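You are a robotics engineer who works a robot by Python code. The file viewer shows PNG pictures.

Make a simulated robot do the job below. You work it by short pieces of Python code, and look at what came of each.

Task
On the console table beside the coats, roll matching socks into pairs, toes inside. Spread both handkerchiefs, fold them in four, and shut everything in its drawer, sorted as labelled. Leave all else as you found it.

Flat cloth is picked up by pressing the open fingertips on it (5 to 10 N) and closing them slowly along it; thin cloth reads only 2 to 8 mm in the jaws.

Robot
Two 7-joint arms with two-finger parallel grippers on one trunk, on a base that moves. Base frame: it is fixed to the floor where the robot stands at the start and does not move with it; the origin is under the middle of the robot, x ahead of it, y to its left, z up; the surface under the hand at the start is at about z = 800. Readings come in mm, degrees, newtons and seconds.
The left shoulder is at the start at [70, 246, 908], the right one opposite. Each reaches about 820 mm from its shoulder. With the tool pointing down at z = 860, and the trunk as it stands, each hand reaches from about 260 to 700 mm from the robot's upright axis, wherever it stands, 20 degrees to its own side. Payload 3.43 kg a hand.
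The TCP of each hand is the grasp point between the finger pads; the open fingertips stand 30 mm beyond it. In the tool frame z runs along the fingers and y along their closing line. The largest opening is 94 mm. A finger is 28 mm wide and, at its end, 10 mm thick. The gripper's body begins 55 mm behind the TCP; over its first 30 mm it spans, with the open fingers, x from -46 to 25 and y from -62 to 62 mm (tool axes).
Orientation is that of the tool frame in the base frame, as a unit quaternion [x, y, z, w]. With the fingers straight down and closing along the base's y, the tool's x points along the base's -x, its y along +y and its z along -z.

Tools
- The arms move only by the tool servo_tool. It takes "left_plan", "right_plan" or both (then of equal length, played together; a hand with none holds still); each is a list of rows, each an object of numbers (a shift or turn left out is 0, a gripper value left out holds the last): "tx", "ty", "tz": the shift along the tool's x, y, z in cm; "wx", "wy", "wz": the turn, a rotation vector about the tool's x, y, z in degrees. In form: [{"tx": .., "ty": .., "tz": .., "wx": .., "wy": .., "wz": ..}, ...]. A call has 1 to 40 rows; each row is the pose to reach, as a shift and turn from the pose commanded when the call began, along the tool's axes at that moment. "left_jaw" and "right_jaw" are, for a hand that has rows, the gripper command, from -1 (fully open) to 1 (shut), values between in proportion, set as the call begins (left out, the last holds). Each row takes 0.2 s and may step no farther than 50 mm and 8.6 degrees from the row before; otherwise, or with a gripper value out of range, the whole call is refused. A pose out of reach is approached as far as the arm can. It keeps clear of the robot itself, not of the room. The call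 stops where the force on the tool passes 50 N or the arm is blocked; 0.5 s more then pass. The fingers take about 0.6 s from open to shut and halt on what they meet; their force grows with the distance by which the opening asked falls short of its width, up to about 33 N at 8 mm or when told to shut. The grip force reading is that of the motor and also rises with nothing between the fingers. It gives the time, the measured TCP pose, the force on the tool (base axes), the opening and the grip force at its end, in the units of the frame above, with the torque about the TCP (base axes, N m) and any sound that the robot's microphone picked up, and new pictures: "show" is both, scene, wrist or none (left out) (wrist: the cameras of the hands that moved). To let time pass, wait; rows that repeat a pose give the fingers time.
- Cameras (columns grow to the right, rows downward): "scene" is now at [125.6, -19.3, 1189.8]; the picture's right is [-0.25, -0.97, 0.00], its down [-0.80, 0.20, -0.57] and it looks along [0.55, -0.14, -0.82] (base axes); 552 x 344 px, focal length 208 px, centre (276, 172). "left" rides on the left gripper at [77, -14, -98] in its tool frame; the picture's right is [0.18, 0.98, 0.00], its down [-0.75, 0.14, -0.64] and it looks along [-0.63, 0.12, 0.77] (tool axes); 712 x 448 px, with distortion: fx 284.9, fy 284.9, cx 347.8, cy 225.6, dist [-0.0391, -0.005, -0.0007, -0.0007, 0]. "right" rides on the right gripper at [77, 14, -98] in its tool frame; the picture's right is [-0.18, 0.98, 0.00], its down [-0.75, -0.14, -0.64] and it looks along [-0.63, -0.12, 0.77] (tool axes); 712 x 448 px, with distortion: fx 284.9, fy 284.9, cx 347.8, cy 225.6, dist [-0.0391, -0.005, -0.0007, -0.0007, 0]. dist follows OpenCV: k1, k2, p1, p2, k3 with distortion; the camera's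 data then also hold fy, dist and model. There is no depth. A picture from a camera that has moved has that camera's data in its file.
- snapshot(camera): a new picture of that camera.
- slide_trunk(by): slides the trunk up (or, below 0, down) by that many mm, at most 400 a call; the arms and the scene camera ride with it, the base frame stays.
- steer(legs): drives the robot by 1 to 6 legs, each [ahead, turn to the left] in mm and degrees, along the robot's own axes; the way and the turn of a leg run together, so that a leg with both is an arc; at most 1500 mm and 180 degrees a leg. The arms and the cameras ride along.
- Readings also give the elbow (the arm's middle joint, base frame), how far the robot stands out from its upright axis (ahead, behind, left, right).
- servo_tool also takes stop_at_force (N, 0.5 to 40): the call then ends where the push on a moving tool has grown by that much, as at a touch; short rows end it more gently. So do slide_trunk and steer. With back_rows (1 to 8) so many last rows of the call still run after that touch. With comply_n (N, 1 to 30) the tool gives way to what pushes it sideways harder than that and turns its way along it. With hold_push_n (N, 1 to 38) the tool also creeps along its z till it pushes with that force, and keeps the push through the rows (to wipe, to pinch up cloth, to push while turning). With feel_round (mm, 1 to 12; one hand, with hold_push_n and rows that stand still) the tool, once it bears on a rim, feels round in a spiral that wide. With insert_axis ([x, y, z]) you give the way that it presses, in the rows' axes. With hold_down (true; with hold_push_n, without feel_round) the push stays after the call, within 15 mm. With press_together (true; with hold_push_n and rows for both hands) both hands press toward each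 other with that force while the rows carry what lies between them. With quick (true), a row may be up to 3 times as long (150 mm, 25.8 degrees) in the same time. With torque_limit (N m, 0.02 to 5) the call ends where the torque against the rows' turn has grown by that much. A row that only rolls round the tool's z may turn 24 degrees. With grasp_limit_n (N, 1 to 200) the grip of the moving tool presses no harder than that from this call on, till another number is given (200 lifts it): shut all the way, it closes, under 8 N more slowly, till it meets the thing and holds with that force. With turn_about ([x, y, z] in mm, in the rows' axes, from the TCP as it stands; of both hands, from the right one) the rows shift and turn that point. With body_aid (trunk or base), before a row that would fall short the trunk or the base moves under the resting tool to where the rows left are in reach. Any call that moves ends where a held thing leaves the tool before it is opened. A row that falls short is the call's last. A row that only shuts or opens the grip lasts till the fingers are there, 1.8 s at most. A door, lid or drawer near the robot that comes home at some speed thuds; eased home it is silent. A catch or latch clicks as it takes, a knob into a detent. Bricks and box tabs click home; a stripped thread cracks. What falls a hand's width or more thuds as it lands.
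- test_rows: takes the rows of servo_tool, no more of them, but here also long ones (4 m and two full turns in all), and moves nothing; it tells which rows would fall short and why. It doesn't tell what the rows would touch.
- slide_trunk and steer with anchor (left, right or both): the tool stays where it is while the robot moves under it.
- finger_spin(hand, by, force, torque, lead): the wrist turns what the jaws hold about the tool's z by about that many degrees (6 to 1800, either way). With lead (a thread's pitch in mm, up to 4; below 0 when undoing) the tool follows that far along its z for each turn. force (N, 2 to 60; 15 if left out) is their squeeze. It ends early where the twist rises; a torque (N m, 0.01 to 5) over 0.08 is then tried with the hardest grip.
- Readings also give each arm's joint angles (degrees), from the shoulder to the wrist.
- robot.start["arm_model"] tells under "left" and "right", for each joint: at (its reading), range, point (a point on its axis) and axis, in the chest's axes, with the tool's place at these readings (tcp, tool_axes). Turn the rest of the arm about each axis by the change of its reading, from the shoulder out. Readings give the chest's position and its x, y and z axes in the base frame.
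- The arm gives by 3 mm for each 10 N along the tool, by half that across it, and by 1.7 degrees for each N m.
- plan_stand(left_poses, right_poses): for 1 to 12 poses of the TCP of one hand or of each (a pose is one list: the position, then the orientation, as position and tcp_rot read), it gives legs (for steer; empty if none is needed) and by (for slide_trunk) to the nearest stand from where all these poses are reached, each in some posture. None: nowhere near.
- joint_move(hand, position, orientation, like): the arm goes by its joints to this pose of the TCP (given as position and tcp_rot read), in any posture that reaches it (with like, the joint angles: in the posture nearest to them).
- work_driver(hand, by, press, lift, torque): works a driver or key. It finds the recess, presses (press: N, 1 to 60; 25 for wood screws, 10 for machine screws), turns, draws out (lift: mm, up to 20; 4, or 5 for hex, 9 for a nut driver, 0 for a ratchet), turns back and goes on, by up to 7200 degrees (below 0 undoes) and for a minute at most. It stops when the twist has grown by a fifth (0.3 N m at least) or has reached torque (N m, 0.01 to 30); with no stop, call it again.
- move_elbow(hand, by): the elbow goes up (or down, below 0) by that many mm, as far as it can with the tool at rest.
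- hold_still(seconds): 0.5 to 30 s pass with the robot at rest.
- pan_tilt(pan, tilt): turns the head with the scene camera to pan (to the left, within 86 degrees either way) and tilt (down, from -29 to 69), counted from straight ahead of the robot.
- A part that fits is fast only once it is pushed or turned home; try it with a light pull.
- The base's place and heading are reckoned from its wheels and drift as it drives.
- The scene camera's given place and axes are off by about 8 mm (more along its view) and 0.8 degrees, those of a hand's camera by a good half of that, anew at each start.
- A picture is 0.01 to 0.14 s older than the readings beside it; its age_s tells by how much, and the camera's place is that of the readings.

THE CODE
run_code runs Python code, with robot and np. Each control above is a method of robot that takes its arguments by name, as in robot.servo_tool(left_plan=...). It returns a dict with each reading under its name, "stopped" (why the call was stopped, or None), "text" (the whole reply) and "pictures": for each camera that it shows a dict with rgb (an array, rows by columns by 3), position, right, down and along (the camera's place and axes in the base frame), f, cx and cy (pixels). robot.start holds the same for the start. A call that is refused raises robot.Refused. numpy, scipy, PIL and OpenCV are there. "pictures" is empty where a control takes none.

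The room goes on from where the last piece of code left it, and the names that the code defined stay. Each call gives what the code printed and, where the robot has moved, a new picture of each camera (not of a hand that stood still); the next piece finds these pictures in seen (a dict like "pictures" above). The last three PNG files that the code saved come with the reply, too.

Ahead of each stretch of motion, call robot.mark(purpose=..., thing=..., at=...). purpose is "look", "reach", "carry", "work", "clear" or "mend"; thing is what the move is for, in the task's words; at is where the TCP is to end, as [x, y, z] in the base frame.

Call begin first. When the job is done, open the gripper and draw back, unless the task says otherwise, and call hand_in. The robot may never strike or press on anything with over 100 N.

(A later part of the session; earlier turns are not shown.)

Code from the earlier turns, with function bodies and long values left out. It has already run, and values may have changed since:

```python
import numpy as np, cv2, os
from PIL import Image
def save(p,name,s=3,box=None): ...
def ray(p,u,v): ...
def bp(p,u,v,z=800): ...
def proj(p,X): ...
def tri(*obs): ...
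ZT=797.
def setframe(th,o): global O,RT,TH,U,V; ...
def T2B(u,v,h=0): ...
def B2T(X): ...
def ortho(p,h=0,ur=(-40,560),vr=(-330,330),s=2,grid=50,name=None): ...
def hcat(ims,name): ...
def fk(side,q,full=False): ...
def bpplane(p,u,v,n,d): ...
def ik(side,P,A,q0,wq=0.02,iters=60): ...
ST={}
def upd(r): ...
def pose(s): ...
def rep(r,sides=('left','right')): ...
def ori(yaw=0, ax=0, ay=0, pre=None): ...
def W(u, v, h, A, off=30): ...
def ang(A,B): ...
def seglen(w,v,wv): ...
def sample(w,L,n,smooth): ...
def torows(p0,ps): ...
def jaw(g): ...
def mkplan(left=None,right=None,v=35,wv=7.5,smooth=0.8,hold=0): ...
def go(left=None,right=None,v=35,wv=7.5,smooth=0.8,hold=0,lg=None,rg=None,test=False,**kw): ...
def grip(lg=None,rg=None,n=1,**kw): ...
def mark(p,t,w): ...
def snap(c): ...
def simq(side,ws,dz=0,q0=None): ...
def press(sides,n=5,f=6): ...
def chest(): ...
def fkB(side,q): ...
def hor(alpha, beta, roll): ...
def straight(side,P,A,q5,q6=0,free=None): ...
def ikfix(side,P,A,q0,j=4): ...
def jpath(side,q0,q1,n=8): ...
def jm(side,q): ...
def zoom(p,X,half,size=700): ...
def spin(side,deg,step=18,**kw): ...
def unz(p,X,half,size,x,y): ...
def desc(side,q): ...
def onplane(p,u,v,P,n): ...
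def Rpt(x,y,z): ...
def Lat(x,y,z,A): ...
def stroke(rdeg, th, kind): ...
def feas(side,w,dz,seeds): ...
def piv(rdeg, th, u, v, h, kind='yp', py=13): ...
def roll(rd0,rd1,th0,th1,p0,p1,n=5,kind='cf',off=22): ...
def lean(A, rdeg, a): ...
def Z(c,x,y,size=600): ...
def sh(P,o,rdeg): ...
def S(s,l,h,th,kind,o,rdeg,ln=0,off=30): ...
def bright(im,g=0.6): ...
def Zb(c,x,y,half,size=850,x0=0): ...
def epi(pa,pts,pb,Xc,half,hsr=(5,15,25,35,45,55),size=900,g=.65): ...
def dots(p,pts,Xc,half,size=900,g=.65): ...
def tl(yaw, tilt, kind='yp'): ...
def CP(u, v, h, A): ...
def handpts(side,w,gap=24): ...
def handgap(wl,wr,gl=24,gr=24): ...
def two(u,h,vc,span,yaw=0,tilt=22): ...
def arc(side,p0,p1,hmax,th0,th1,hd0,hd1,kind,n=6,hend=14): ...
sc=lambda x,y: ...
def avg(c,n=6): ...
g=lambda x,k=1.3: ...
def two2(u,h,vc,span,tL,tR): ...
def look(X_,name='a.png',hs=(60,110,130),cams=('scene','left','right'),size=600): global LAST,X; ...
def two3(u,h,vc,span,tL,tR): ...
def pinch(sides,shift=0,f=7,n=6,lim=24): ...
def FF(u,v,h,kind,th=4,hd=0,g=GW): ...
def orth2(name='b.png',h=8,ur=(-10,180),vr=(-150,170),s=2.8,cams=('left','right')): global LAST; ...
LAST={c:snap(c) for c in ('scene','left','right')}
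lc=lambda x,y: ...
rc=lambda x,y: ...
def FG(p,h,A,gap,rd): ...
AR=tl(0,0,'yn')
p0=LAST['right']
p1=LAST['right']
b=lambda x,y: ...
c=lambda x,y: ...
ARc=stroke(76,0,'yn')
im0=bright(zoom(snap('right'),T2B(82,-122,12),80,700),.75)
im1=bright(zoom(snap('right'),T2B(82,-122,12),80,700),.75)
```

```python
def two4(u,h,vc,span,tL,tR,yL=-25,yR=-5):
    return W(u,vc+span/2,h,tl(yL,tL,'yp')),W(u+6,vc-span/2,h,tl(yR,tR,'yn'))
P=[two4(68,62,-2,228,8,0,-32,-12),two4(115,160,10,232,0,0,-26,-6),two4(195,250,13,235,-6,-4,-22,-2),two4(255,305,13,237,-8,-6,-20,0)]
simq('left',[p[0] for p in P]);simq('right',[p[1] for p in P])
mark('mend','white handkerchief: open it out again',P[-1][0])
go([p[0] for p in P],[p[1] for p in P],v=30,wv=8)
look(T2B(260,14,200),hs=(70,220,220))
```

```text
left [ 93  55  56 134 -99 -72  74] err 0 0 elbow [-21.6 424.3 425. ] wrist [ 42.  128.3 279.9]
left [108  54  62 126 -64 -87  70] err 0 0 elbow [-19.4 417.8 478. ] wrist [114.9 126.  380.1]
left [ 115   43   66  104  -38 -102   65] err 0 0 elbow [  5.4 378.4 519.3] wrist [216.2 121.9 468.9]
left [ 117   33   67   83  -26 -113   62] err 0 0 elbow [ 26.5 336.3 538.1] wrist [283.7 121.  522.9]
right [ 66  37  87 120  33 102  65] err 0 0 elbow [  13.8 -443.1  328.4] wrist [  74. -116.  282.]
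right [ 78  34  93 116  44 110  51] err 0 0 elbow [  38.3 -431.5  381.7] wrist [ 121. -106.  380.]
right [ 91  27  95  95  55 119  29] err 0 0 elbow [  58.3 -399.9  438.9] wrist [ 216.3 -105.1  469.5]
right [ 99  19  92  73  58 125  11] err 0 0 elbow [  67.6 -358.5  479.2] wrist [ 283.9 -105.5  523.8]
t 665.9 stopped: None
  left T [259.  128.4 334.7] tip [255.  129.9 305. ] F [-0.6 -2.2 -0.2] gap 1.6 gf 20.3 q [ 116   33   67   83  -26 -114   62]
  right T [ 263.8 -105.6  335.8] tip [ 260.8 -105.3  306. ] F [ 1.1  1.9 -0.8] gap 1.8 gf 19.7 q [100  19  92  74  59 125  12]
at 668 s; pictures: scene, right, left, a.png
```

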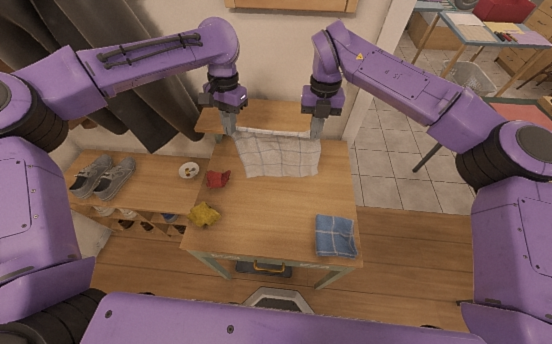

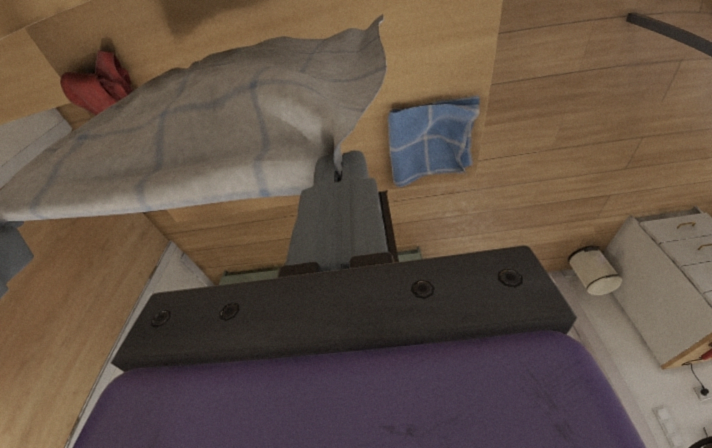

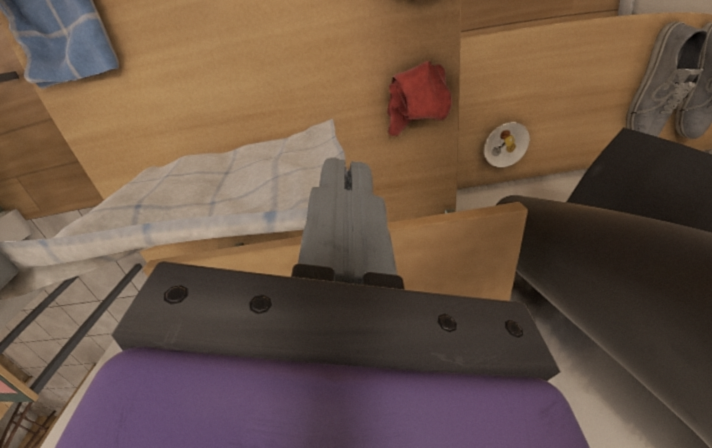

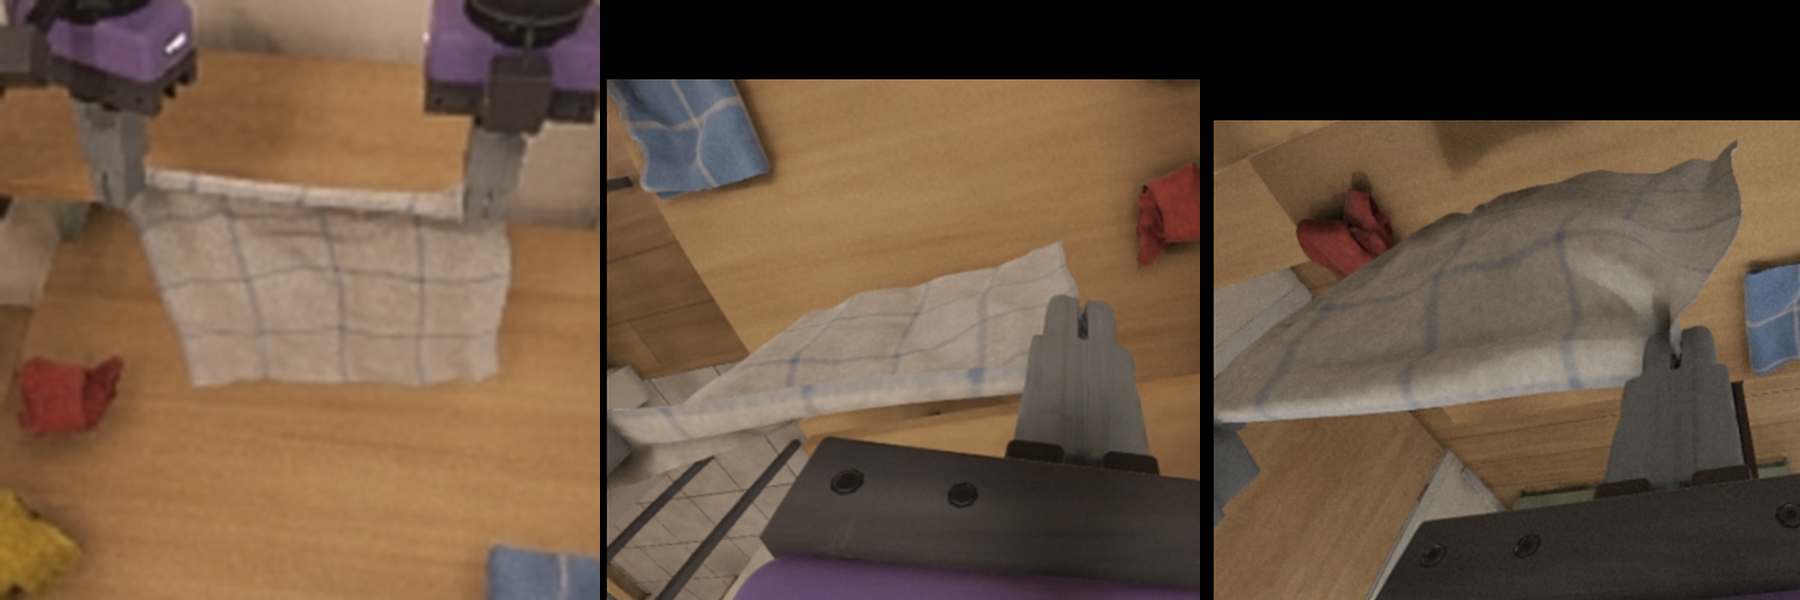

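```python
for n,obs in dict(bl=[Z('scene',192,386),Z('left',1061,241)],br=[Z('scene',497,377),Z('right',1735,142)],s2=[Z('left',810,392),Z('right',1405,392)],s1=[Z('left',977,373),Z('right',1262,408)]).items():
    Xp,e=tri(*obs);print(n,B2T(Xp),np.round(e,1))
Image.fromarray(g(avg('left',4),1.4)).crop((0,130,400,300)).resize((1600,680),Image.LANCZOS).save('a.png')
Image.fromarray(g(avg('right',4),1.6)).crop((0,80,400,260)).resize((1600,720),Image.LANCZOS).save('b.png')
Image.fromarray(g(avg('scene',8),1.15)).crop((215,110,335,185)).resize((1440,900),Image.LANCZOS).save('c.png')
```

```text
bl [270.7 114.9  55.7] [0.4 0.4]
br [ 292.1 -149.    76. ] [0.4 0.4]
s2 [267.7  12.6 301.6] [3.9 3.9]
s1 [273.   85.4 300.9] [4.2 4.2]
at 668 s; pictures: a.png, b.png, c.png
```

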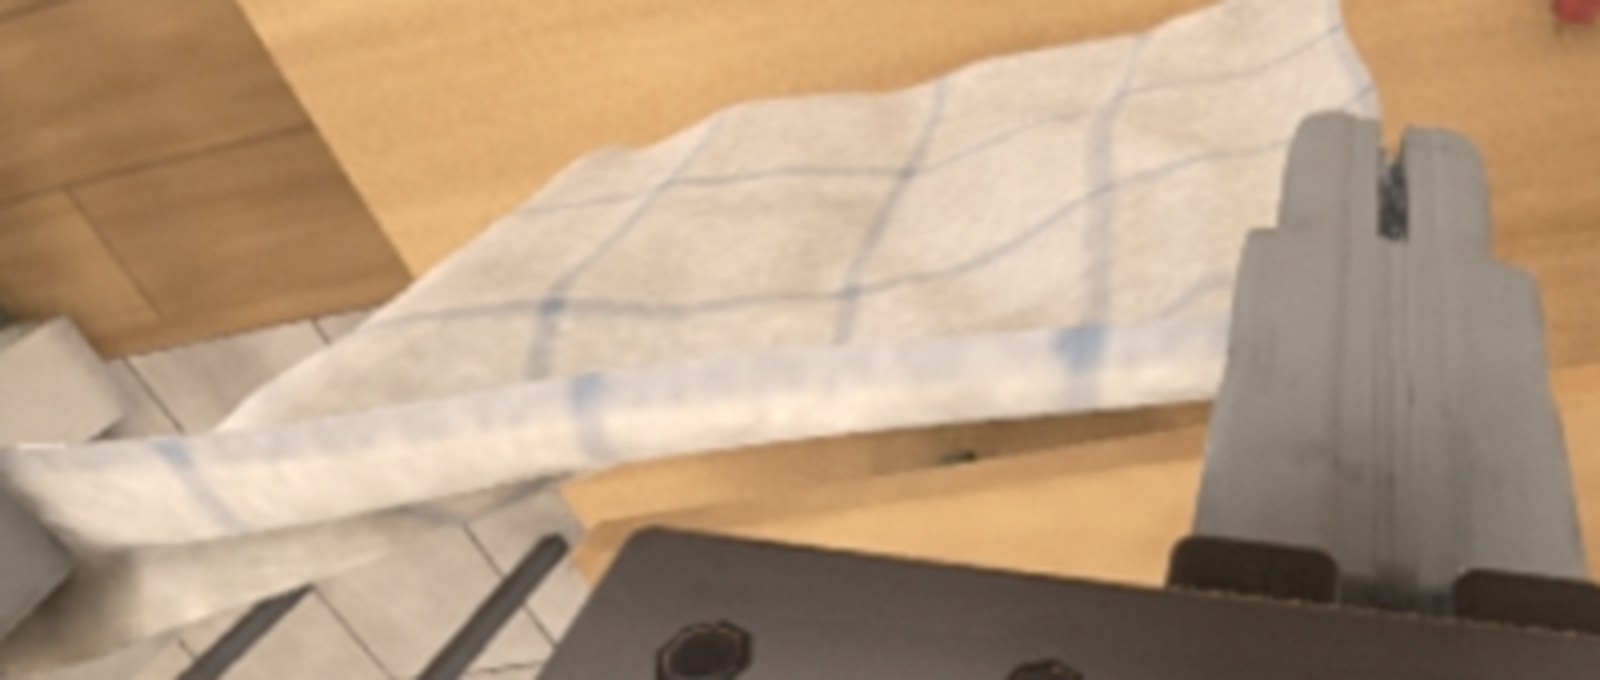

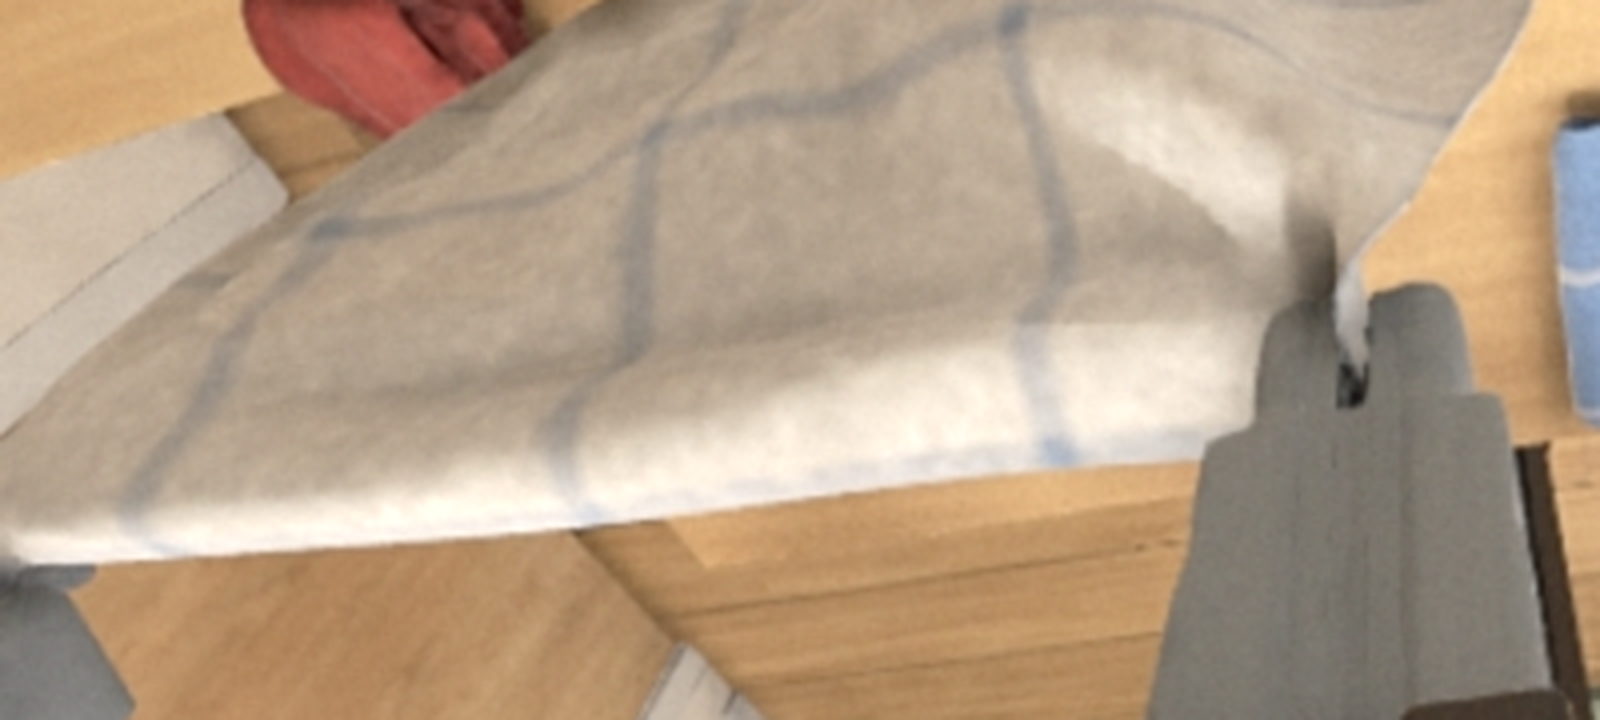

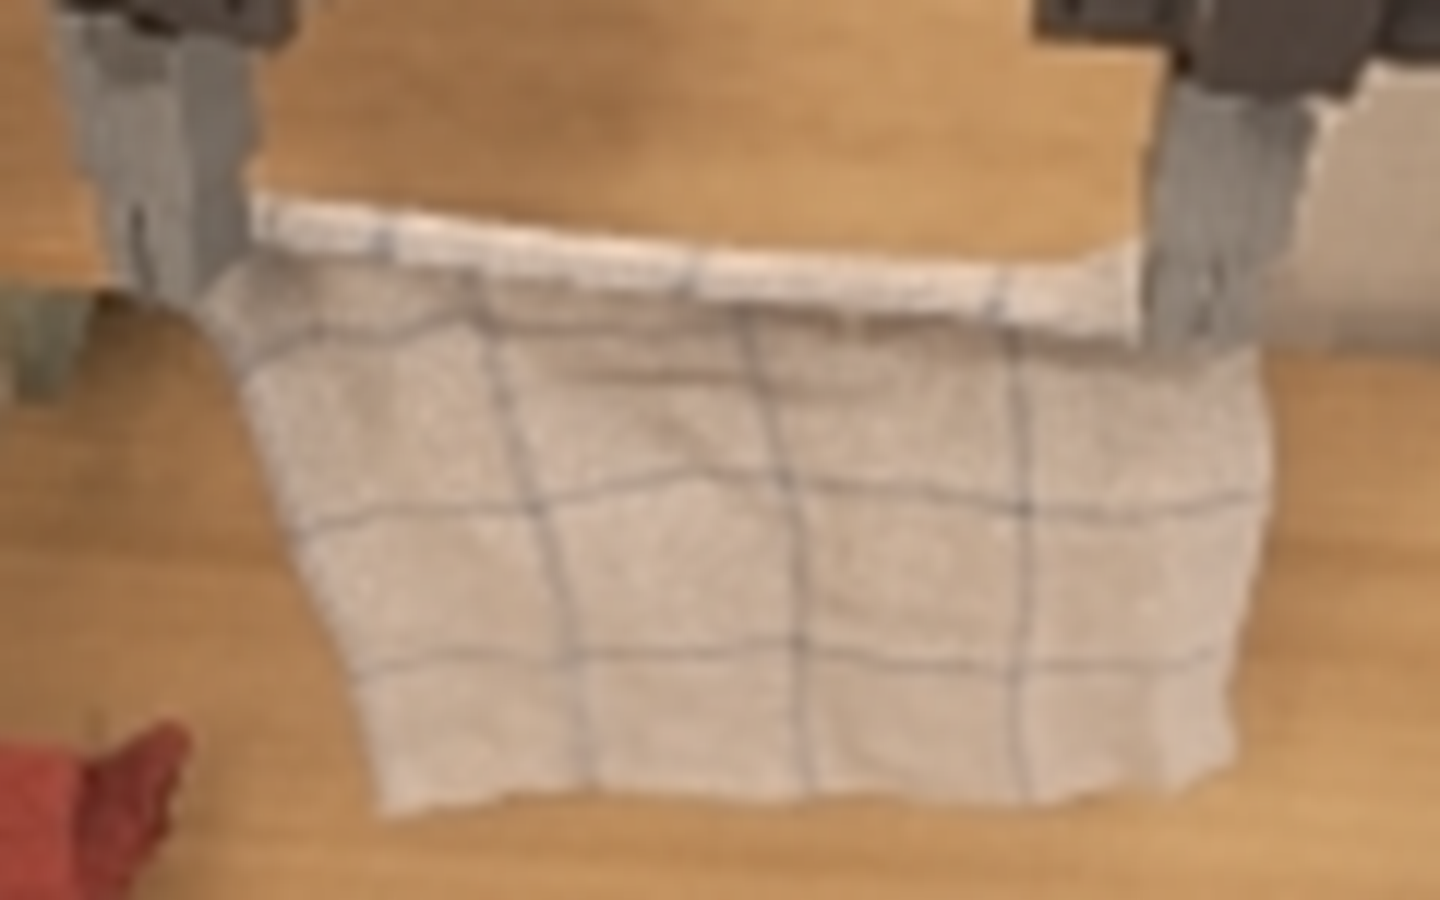

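```python
def two5(u,h,du,dh,vc,span,tL,tR):
    return W(u,vc+span/2,h,tl(-20,tL,'yp')),W(u+du,vc-span/2,h+dh,tl(0,tR,'yn'))
P=[two5(290,276,4,-14,16,231,0,4),two5(268,232,6,-14,18,231,6,10),two5(162,126,10,-11,18,231,12,16),two5(84,48,14,-6,18,231,16,18),two5(58,20,16,-2,18,231,16,16),two5(45,12,16,0,18,232,12,10),two5(36,10,16,0,18,233,8,4)]
simq('left',[p[0] for p in P[-3:]]);
r=go([p[0] for p in P],[p[1] for p in P],test=True)
if 'every row' in r['text']:
    mark('work','white handkerchief: spread it on the table',P[-1][0])
    go([p[0] for p in P],[p[1] for p in P],v=28,wv=8)
    orth2(cams=('scene','right','left'),s=1.7,vr=(-170,200),ur=(0,340),h=5)
```

```text
left [  86   60   50  136 -125  -67   93] err 0 0 elbow [-45.5 440.5 400.8] wrist [  1.  154.3 231.5]
left [  86   58   49  135 -120  -68   92] err 0 0 elbow [-37.9 435.  399.7] wrist [  2.  149.7 227.2]
left [  86   57   49  134 -114  -69   91] err 0 0 elbow [-30.7 429.8 401.7] wrist [  7.2 145.  227.8]
15 rows: every row is in reach
t 671.8 stopped: None
  left T [ 32.5 136.2  39.7] tip [ 36.4 134.7  10. ] F [-0.1 -2.3  0.3] gap 1.6 gf 20.9 q [  86   57   50  134 -114  -69   90]
  right T [ 49.  -99.8  39.9] tip [ 51.  -99.8  10. ] F [0.7 1.8 0.3] gap 1.8 gf 19.8 q [ 63  33  78 118  24  95  63]
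at 672 s; pictures: scene, right, left, b.png
```

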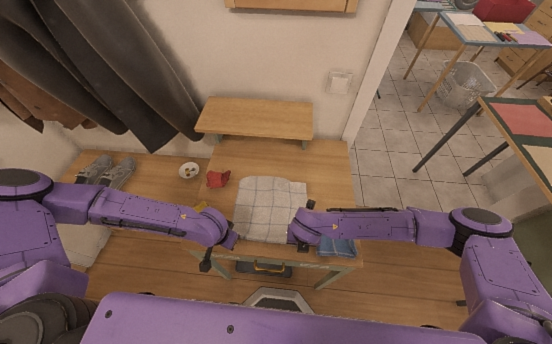

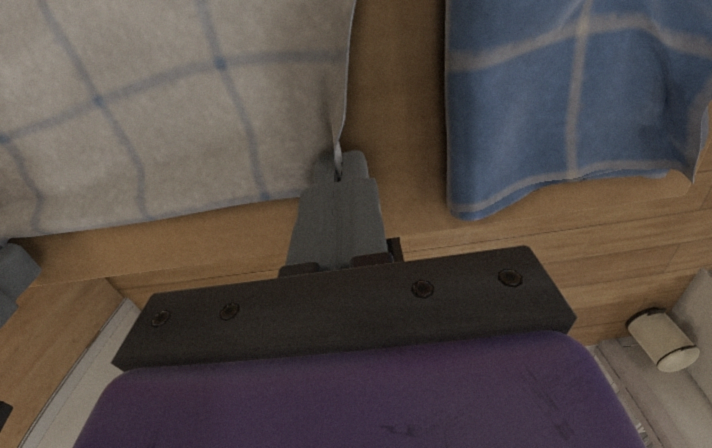

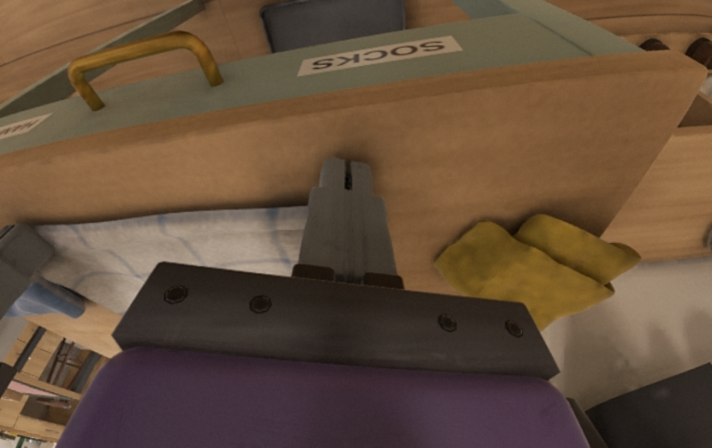

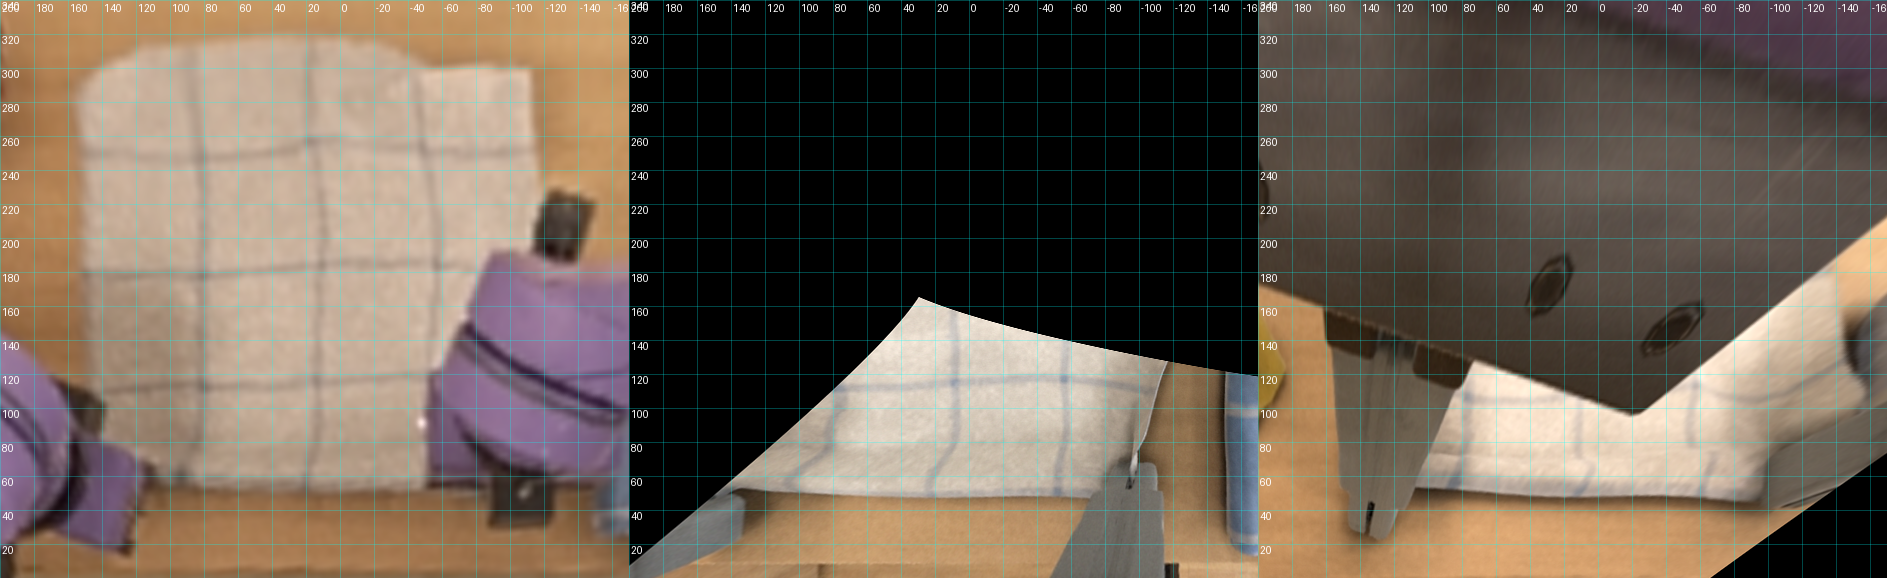

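```python
Image.fromarray(g(avg('scene',10),1.15)).crop((225,165,320,215)).resize((1520,800),Image.LANCZOS).save('a.png')
```

```text
at 672 s; pictures: a.png
```

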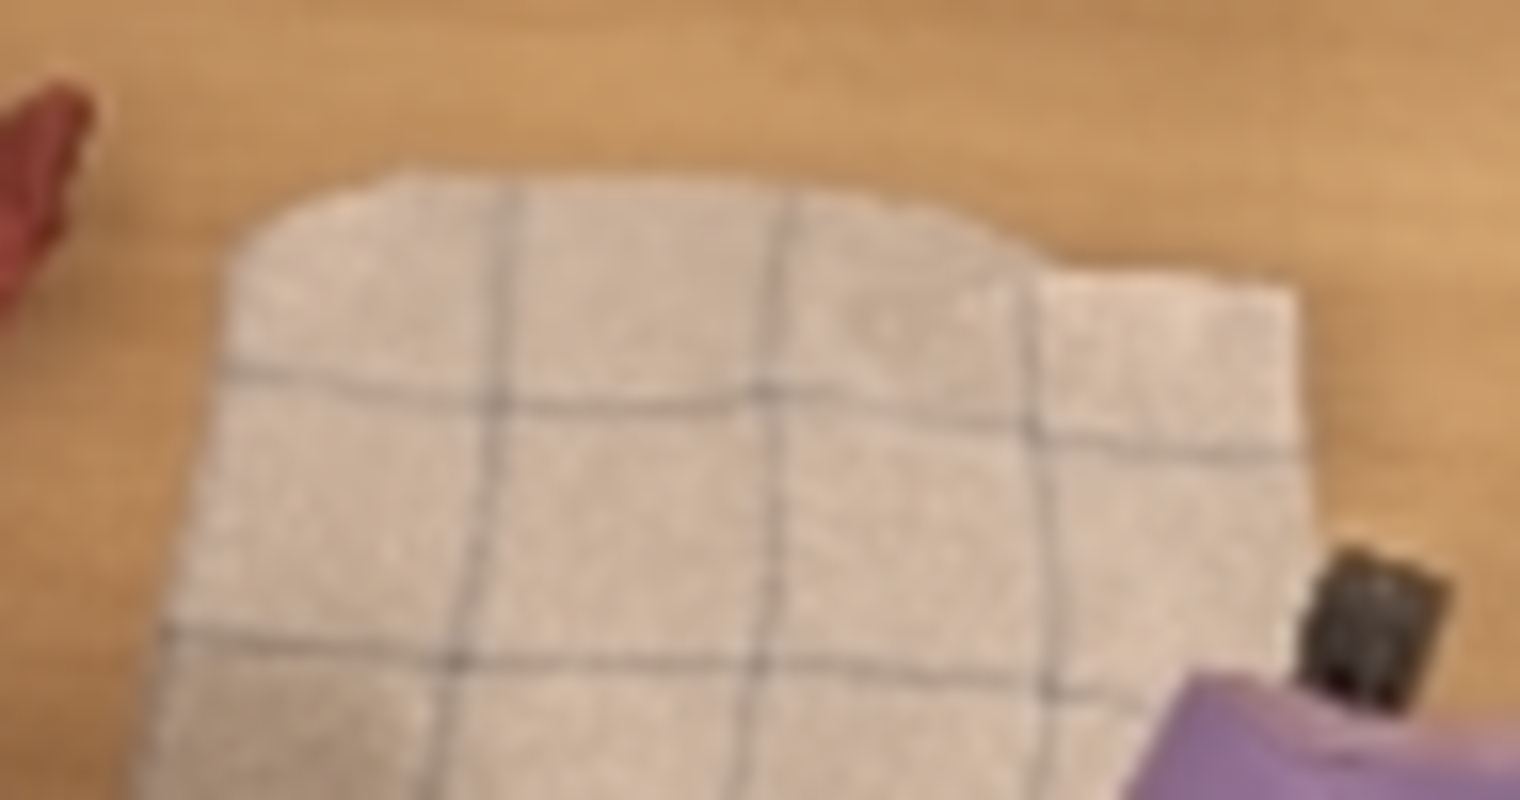

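```python
P=[two5(10,9.5,16,0,18,231,6,2)]
r=go([p[0] for p in P],[p[1] for p in P],test=True)
if 'every row' in r['text']:
    go([p[0] for p in P],[p[1] for p in P],v=12,wv=8)
    Image.fromarray(g(avg('scene',10),1.15)).crop((222,170,320,255)).resize((1274,1105),Image.LANCZOS).save('a.png')
```

```text
3 rows: every row is in reach
t 673.1 stopped: None
  left T [  7.3 135.3  39.5] tip [ 10.2 134.3   9.7] F [-0.2 -0.2  0.4] gap 1.6 gf 20.0 q [  84   57   50  136 -115  -72   93]
  right T [ 25.4 -97.6  39.2] tip [ 26.5 -97.7   9.2] F [ 1.  -0.1  0.4] gap 1.8 gf 19.9 q [ 62  33  77 120  24  96  65]
at 673 s; pictures: scene, right, left, a.png
```

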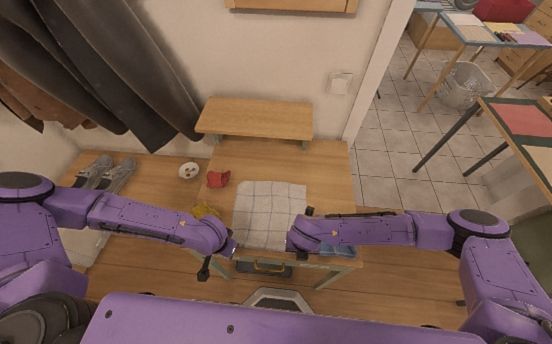

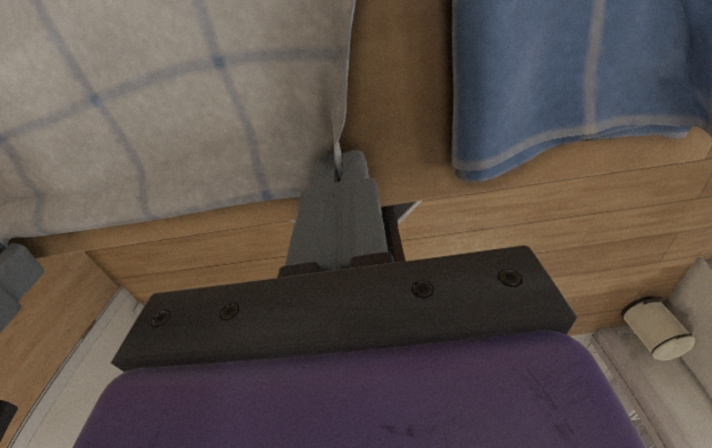

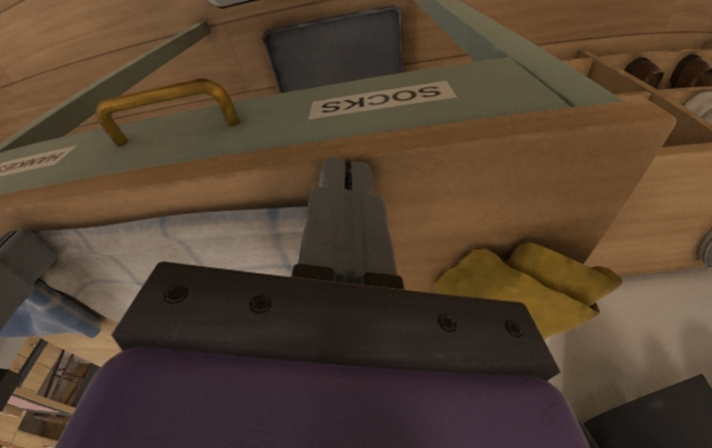

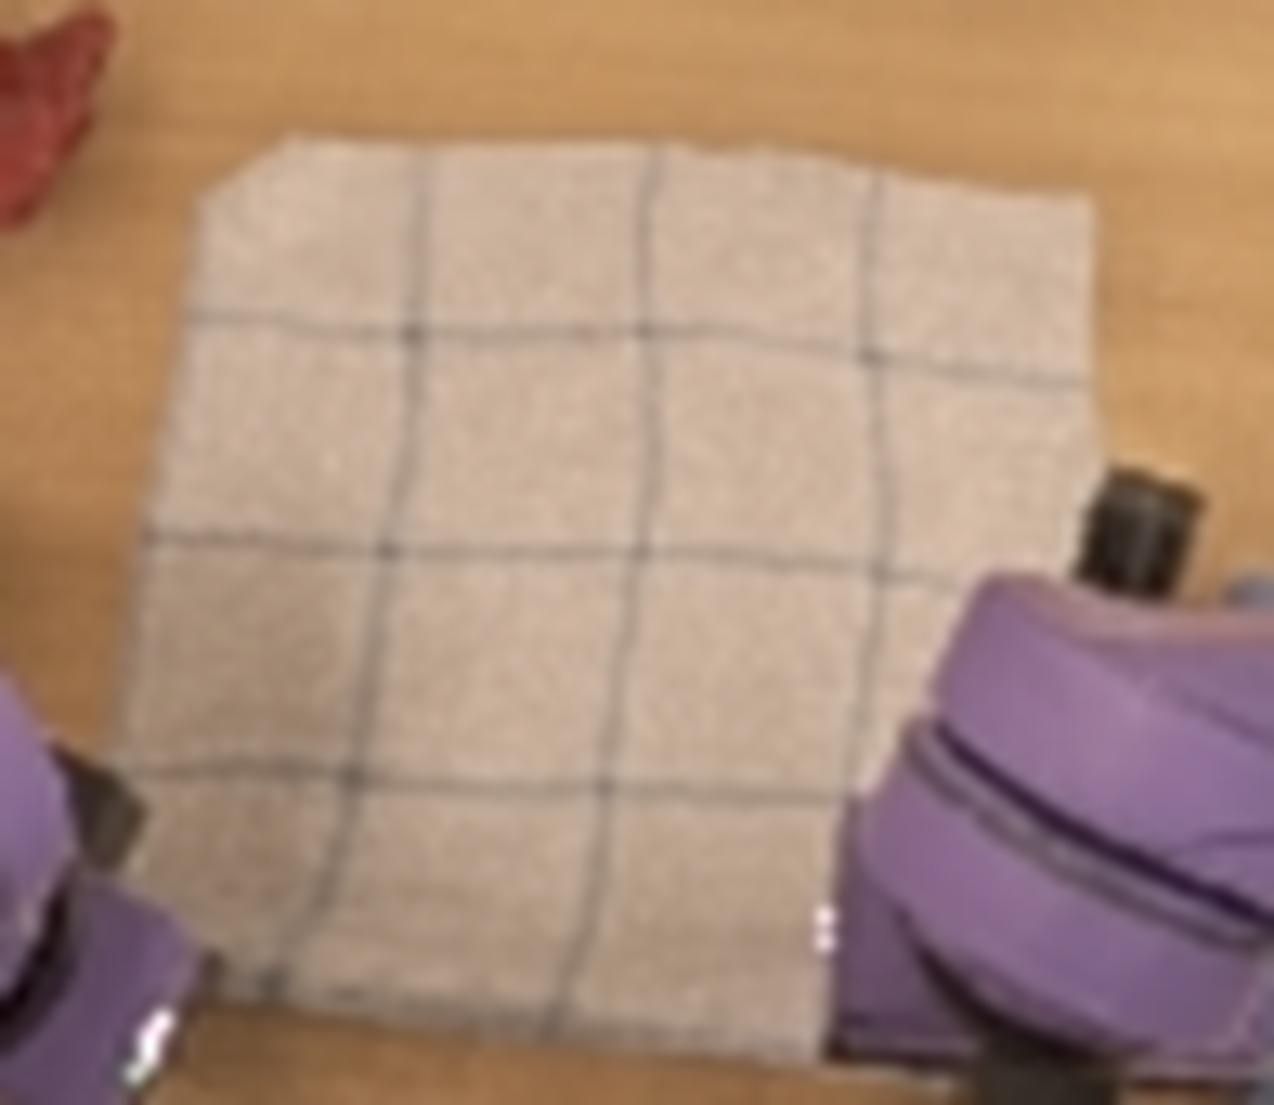

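```python
AL=stroke(0,0,'yp');AR=stroke(0,0,'yn')
L1=[W(19,143,8.8,tl(-14,2,'yp')),W(30,162,8.6,tl(-6,0,'yp'))]
R1=[W(30,-108,8.6,tl(0,0,'yn')),W(36,-125,8.6,tl(0,0,'yn'))]
L2=[W(38,166,35,tl(-8,0,'yp')),W(150,150,75,stroke(42,0,'yp')),W(266,130,48,AL)]
R2=[W(42,-124,38,tl(0,0,'yn')),W(150,-112,75,stroke(45,0,'yn')),W(266,-100,48,AR)]
r=go(L1+L2,R1+R2,test=True)
if 'every row' in r['text']:
    mark('clear','white handkerchief (near corners)',L1[-1])
    grip(lg=14,rg=14,grasp_limit_n=200)
    go(L1,R1,v=12,wv=6,smooth=0.4)
    mark('reach','white handkerchief (far corners)',W(266,130,6,AL))
    go(L2,R2,v=32,wv=8,lg=38,rg=38)
    orth2(cams=('scene','left','right'),s=1.7,vr=(-170,200),ur=(0,340),h=5)
```

```text
17 rows: every row is in reach
t 673.8 stopped: None
  left T [  7.3 135.3  39.3] tip [ 10.2 134.3   9.5] F [-0.   0.4  0.3] gap 13.7 gf 0.0 q [  84   57   50  136 -115  -72   93]
  right T [ 25.4 -97.7  39.1] tip [ 26.5 -97.8   9.1] F [ 0.9 -0.1  0.5] gap 13.9 gf 0.1 q [ 62  33  77 120  24  96  65]
t 675.3 stopped: None
  left T [ 29.8 161.1  39.2] tip [ 29.8 161.2   9.2] F [0.1 0.6 0.8] gap 13.7 gf 0.0 q [  87   59   51  131 -101  -72   94]
  right T [  36.3 -125.3   38.7] tip [  36.4 -125.3    8.7] F [-0.4 -0.5 -0.8] gap 13.9 gf 0.2 q [ 62  38  79 121  27  94  60]
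t 678.6 stopped: None
  left T [266.3 131.1  76.9] tip [266.2 131.   46.9] F [-0.6  0.1  0.5] gap 37.6 gf 0.1 q [ 86  35  68  83 -68 -78 -18]
  right T [ 265.8 -100.1   77.1] tip [ 265.7 -100.2   47.1] F [ 0.3  0.2 -0.6] gap 37.8 gf 0.1 q [ 62  17 104  72  30 104 110]
at 679 s; pictures: scene, right, left, b.png
```

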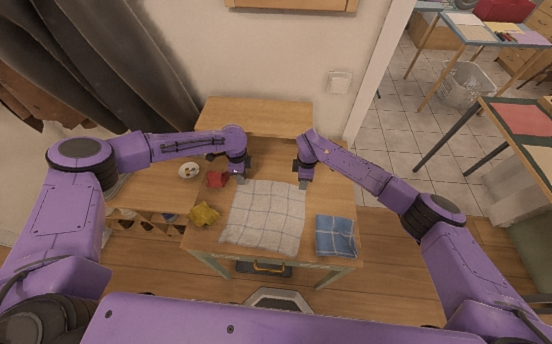

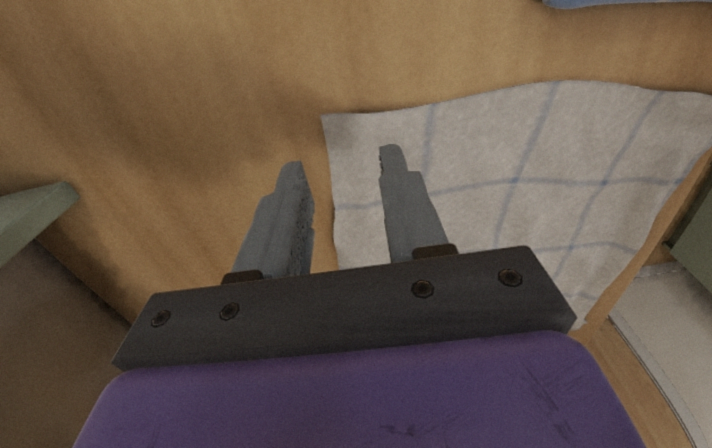

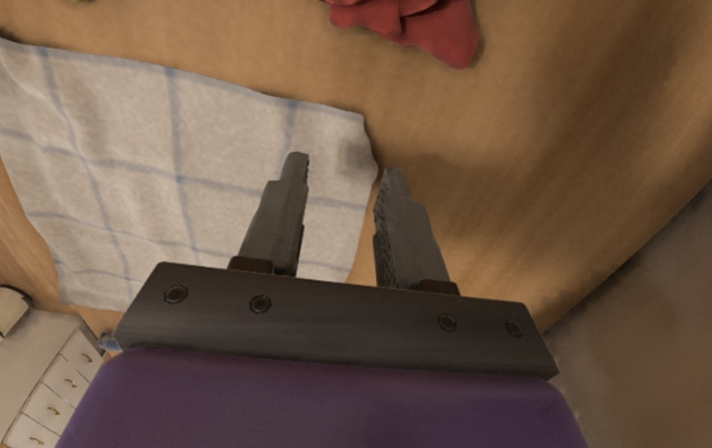

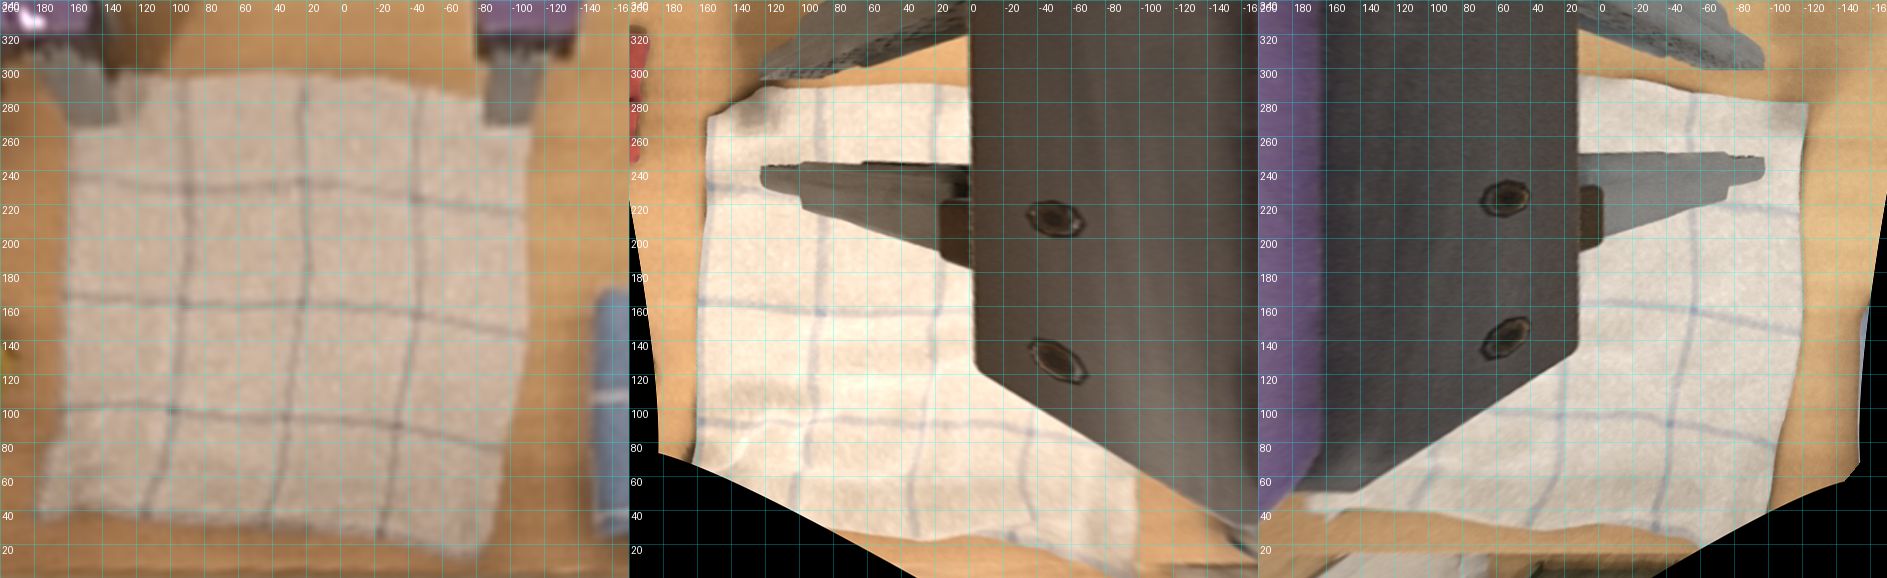

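```python
AL=stroke(-3,0,'yp');AR=stroke(-4,0,'yn')
Lw=[W(262,135,24,AL),W(261,136,6,AL)];Rw=[W(257,-102,24,AR),W(255,-103,6,AR)]
go(Lw,Rw,v=20)
sg={s:float(np.sign(pose(s)[1][:,1]@U)) for s in ('left','right')}
pinch(('left','right'),{s:-5*sg[s] for s in sg},f=8,n=7)
hcat([bright(zoom(snap('left'),pose('left')[0],130,700),.8),bright(zoom(snap('right'),pose('right')[0],130,700),.8)],'a.png')
if min(ST['left_finger_gap'],ST['right_finger_gap'])>1.2:
    Lw=[W(249,136,26,stroke(-3,-6,'yp'))]+arc('left',(249,136),(67,146),86,-6,-38,-3,-5,'yp',hend=19)
    Rw=[W(243,-102,26,stroke(-4,-6,'yn'))]+arc('right',(243,-102),(50,-90),86,-6,-36,-4,-5,'yn',hend=19)
    r=go(left=Lw,right=Rw,test=True)
    if 'every row' in r['text']:
        mark('work','white handkerchief (first fold)',Lw[-1])
        go(left=Lw,right=Rw,v=24,wv=6)
        orth2(cams=('scene','left','right'),s=1.7,vr=(-170,200),ur=(-10,240),h=5)
```

```text
t 679.9 stopped: None
  left T [260.8 135.7  36.5] tip [260.9 135.8   6.5] F [-0.   0.6  0.4] gap 37.6 gf 0.0 q [ 81  34  68  80 -73 -74 -24]
  right T [ 255.7 -103.4   35.6] tip [ 255.6 -103.4    5.6] F [0.1 0.  0.6] gap 37.8 gf 0.0 q [ 57  16 104  70  29 100 115]
t 680.9 stopped: None
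  left T [260.8 135.7  34.3] tip [261.  135.8   4.3] F [-0.1  0.8 10.4] gap 37.4 gf 0.1 q [ 81  34  68  80 -73 -73 -24]
  right T [ 254.8 -103.1   34.5] tip [ 255.  -103.1    4.5] F [ 2.  -1.2  9.1] gap 37.6 gf 0.1 q [ 57  16 104  70  28  99 115]
t 683.0 stopped: None
  left T [257.  136.6  35.5] tip [257.2 136.5   5.5] F [1.4 1.5 8.4] gap 3.4 gf 22.3 q [ 81  34  68  81 -73 -73 -24]
  right T [ 249.9 -101.9   34.5] tip [ 250.  -101.8    4.5] F [ 1.2 -0.5  6.9] gap 2.2 gf 20.4 q [ 57  17 104  72  28  99 116]
10 rows: every row is in reach
t 686.3 stopped: None
  left T [ 47.8 148.1  38.8] tip [ 66.1 146.5  15.1] F [ 0.  -0.3  0.6] gap 2.0 gf 20.5 q [  71   62   49  138 -163  -81   39]
  right T [ 32.8 -88.3  39.1] tip [ 50.3 -89.9  14.8] F [ 0.7 -0.7  1.3] gap 2.2 gf 20.6 q [ 50  28  73 124 -34 119 159]
    left off by 4.0 mm 0.2 deg
    right off by 4.2 mm 0.2 deg
at 686 s; pictures: scene, right, left, a.png, b.png
```

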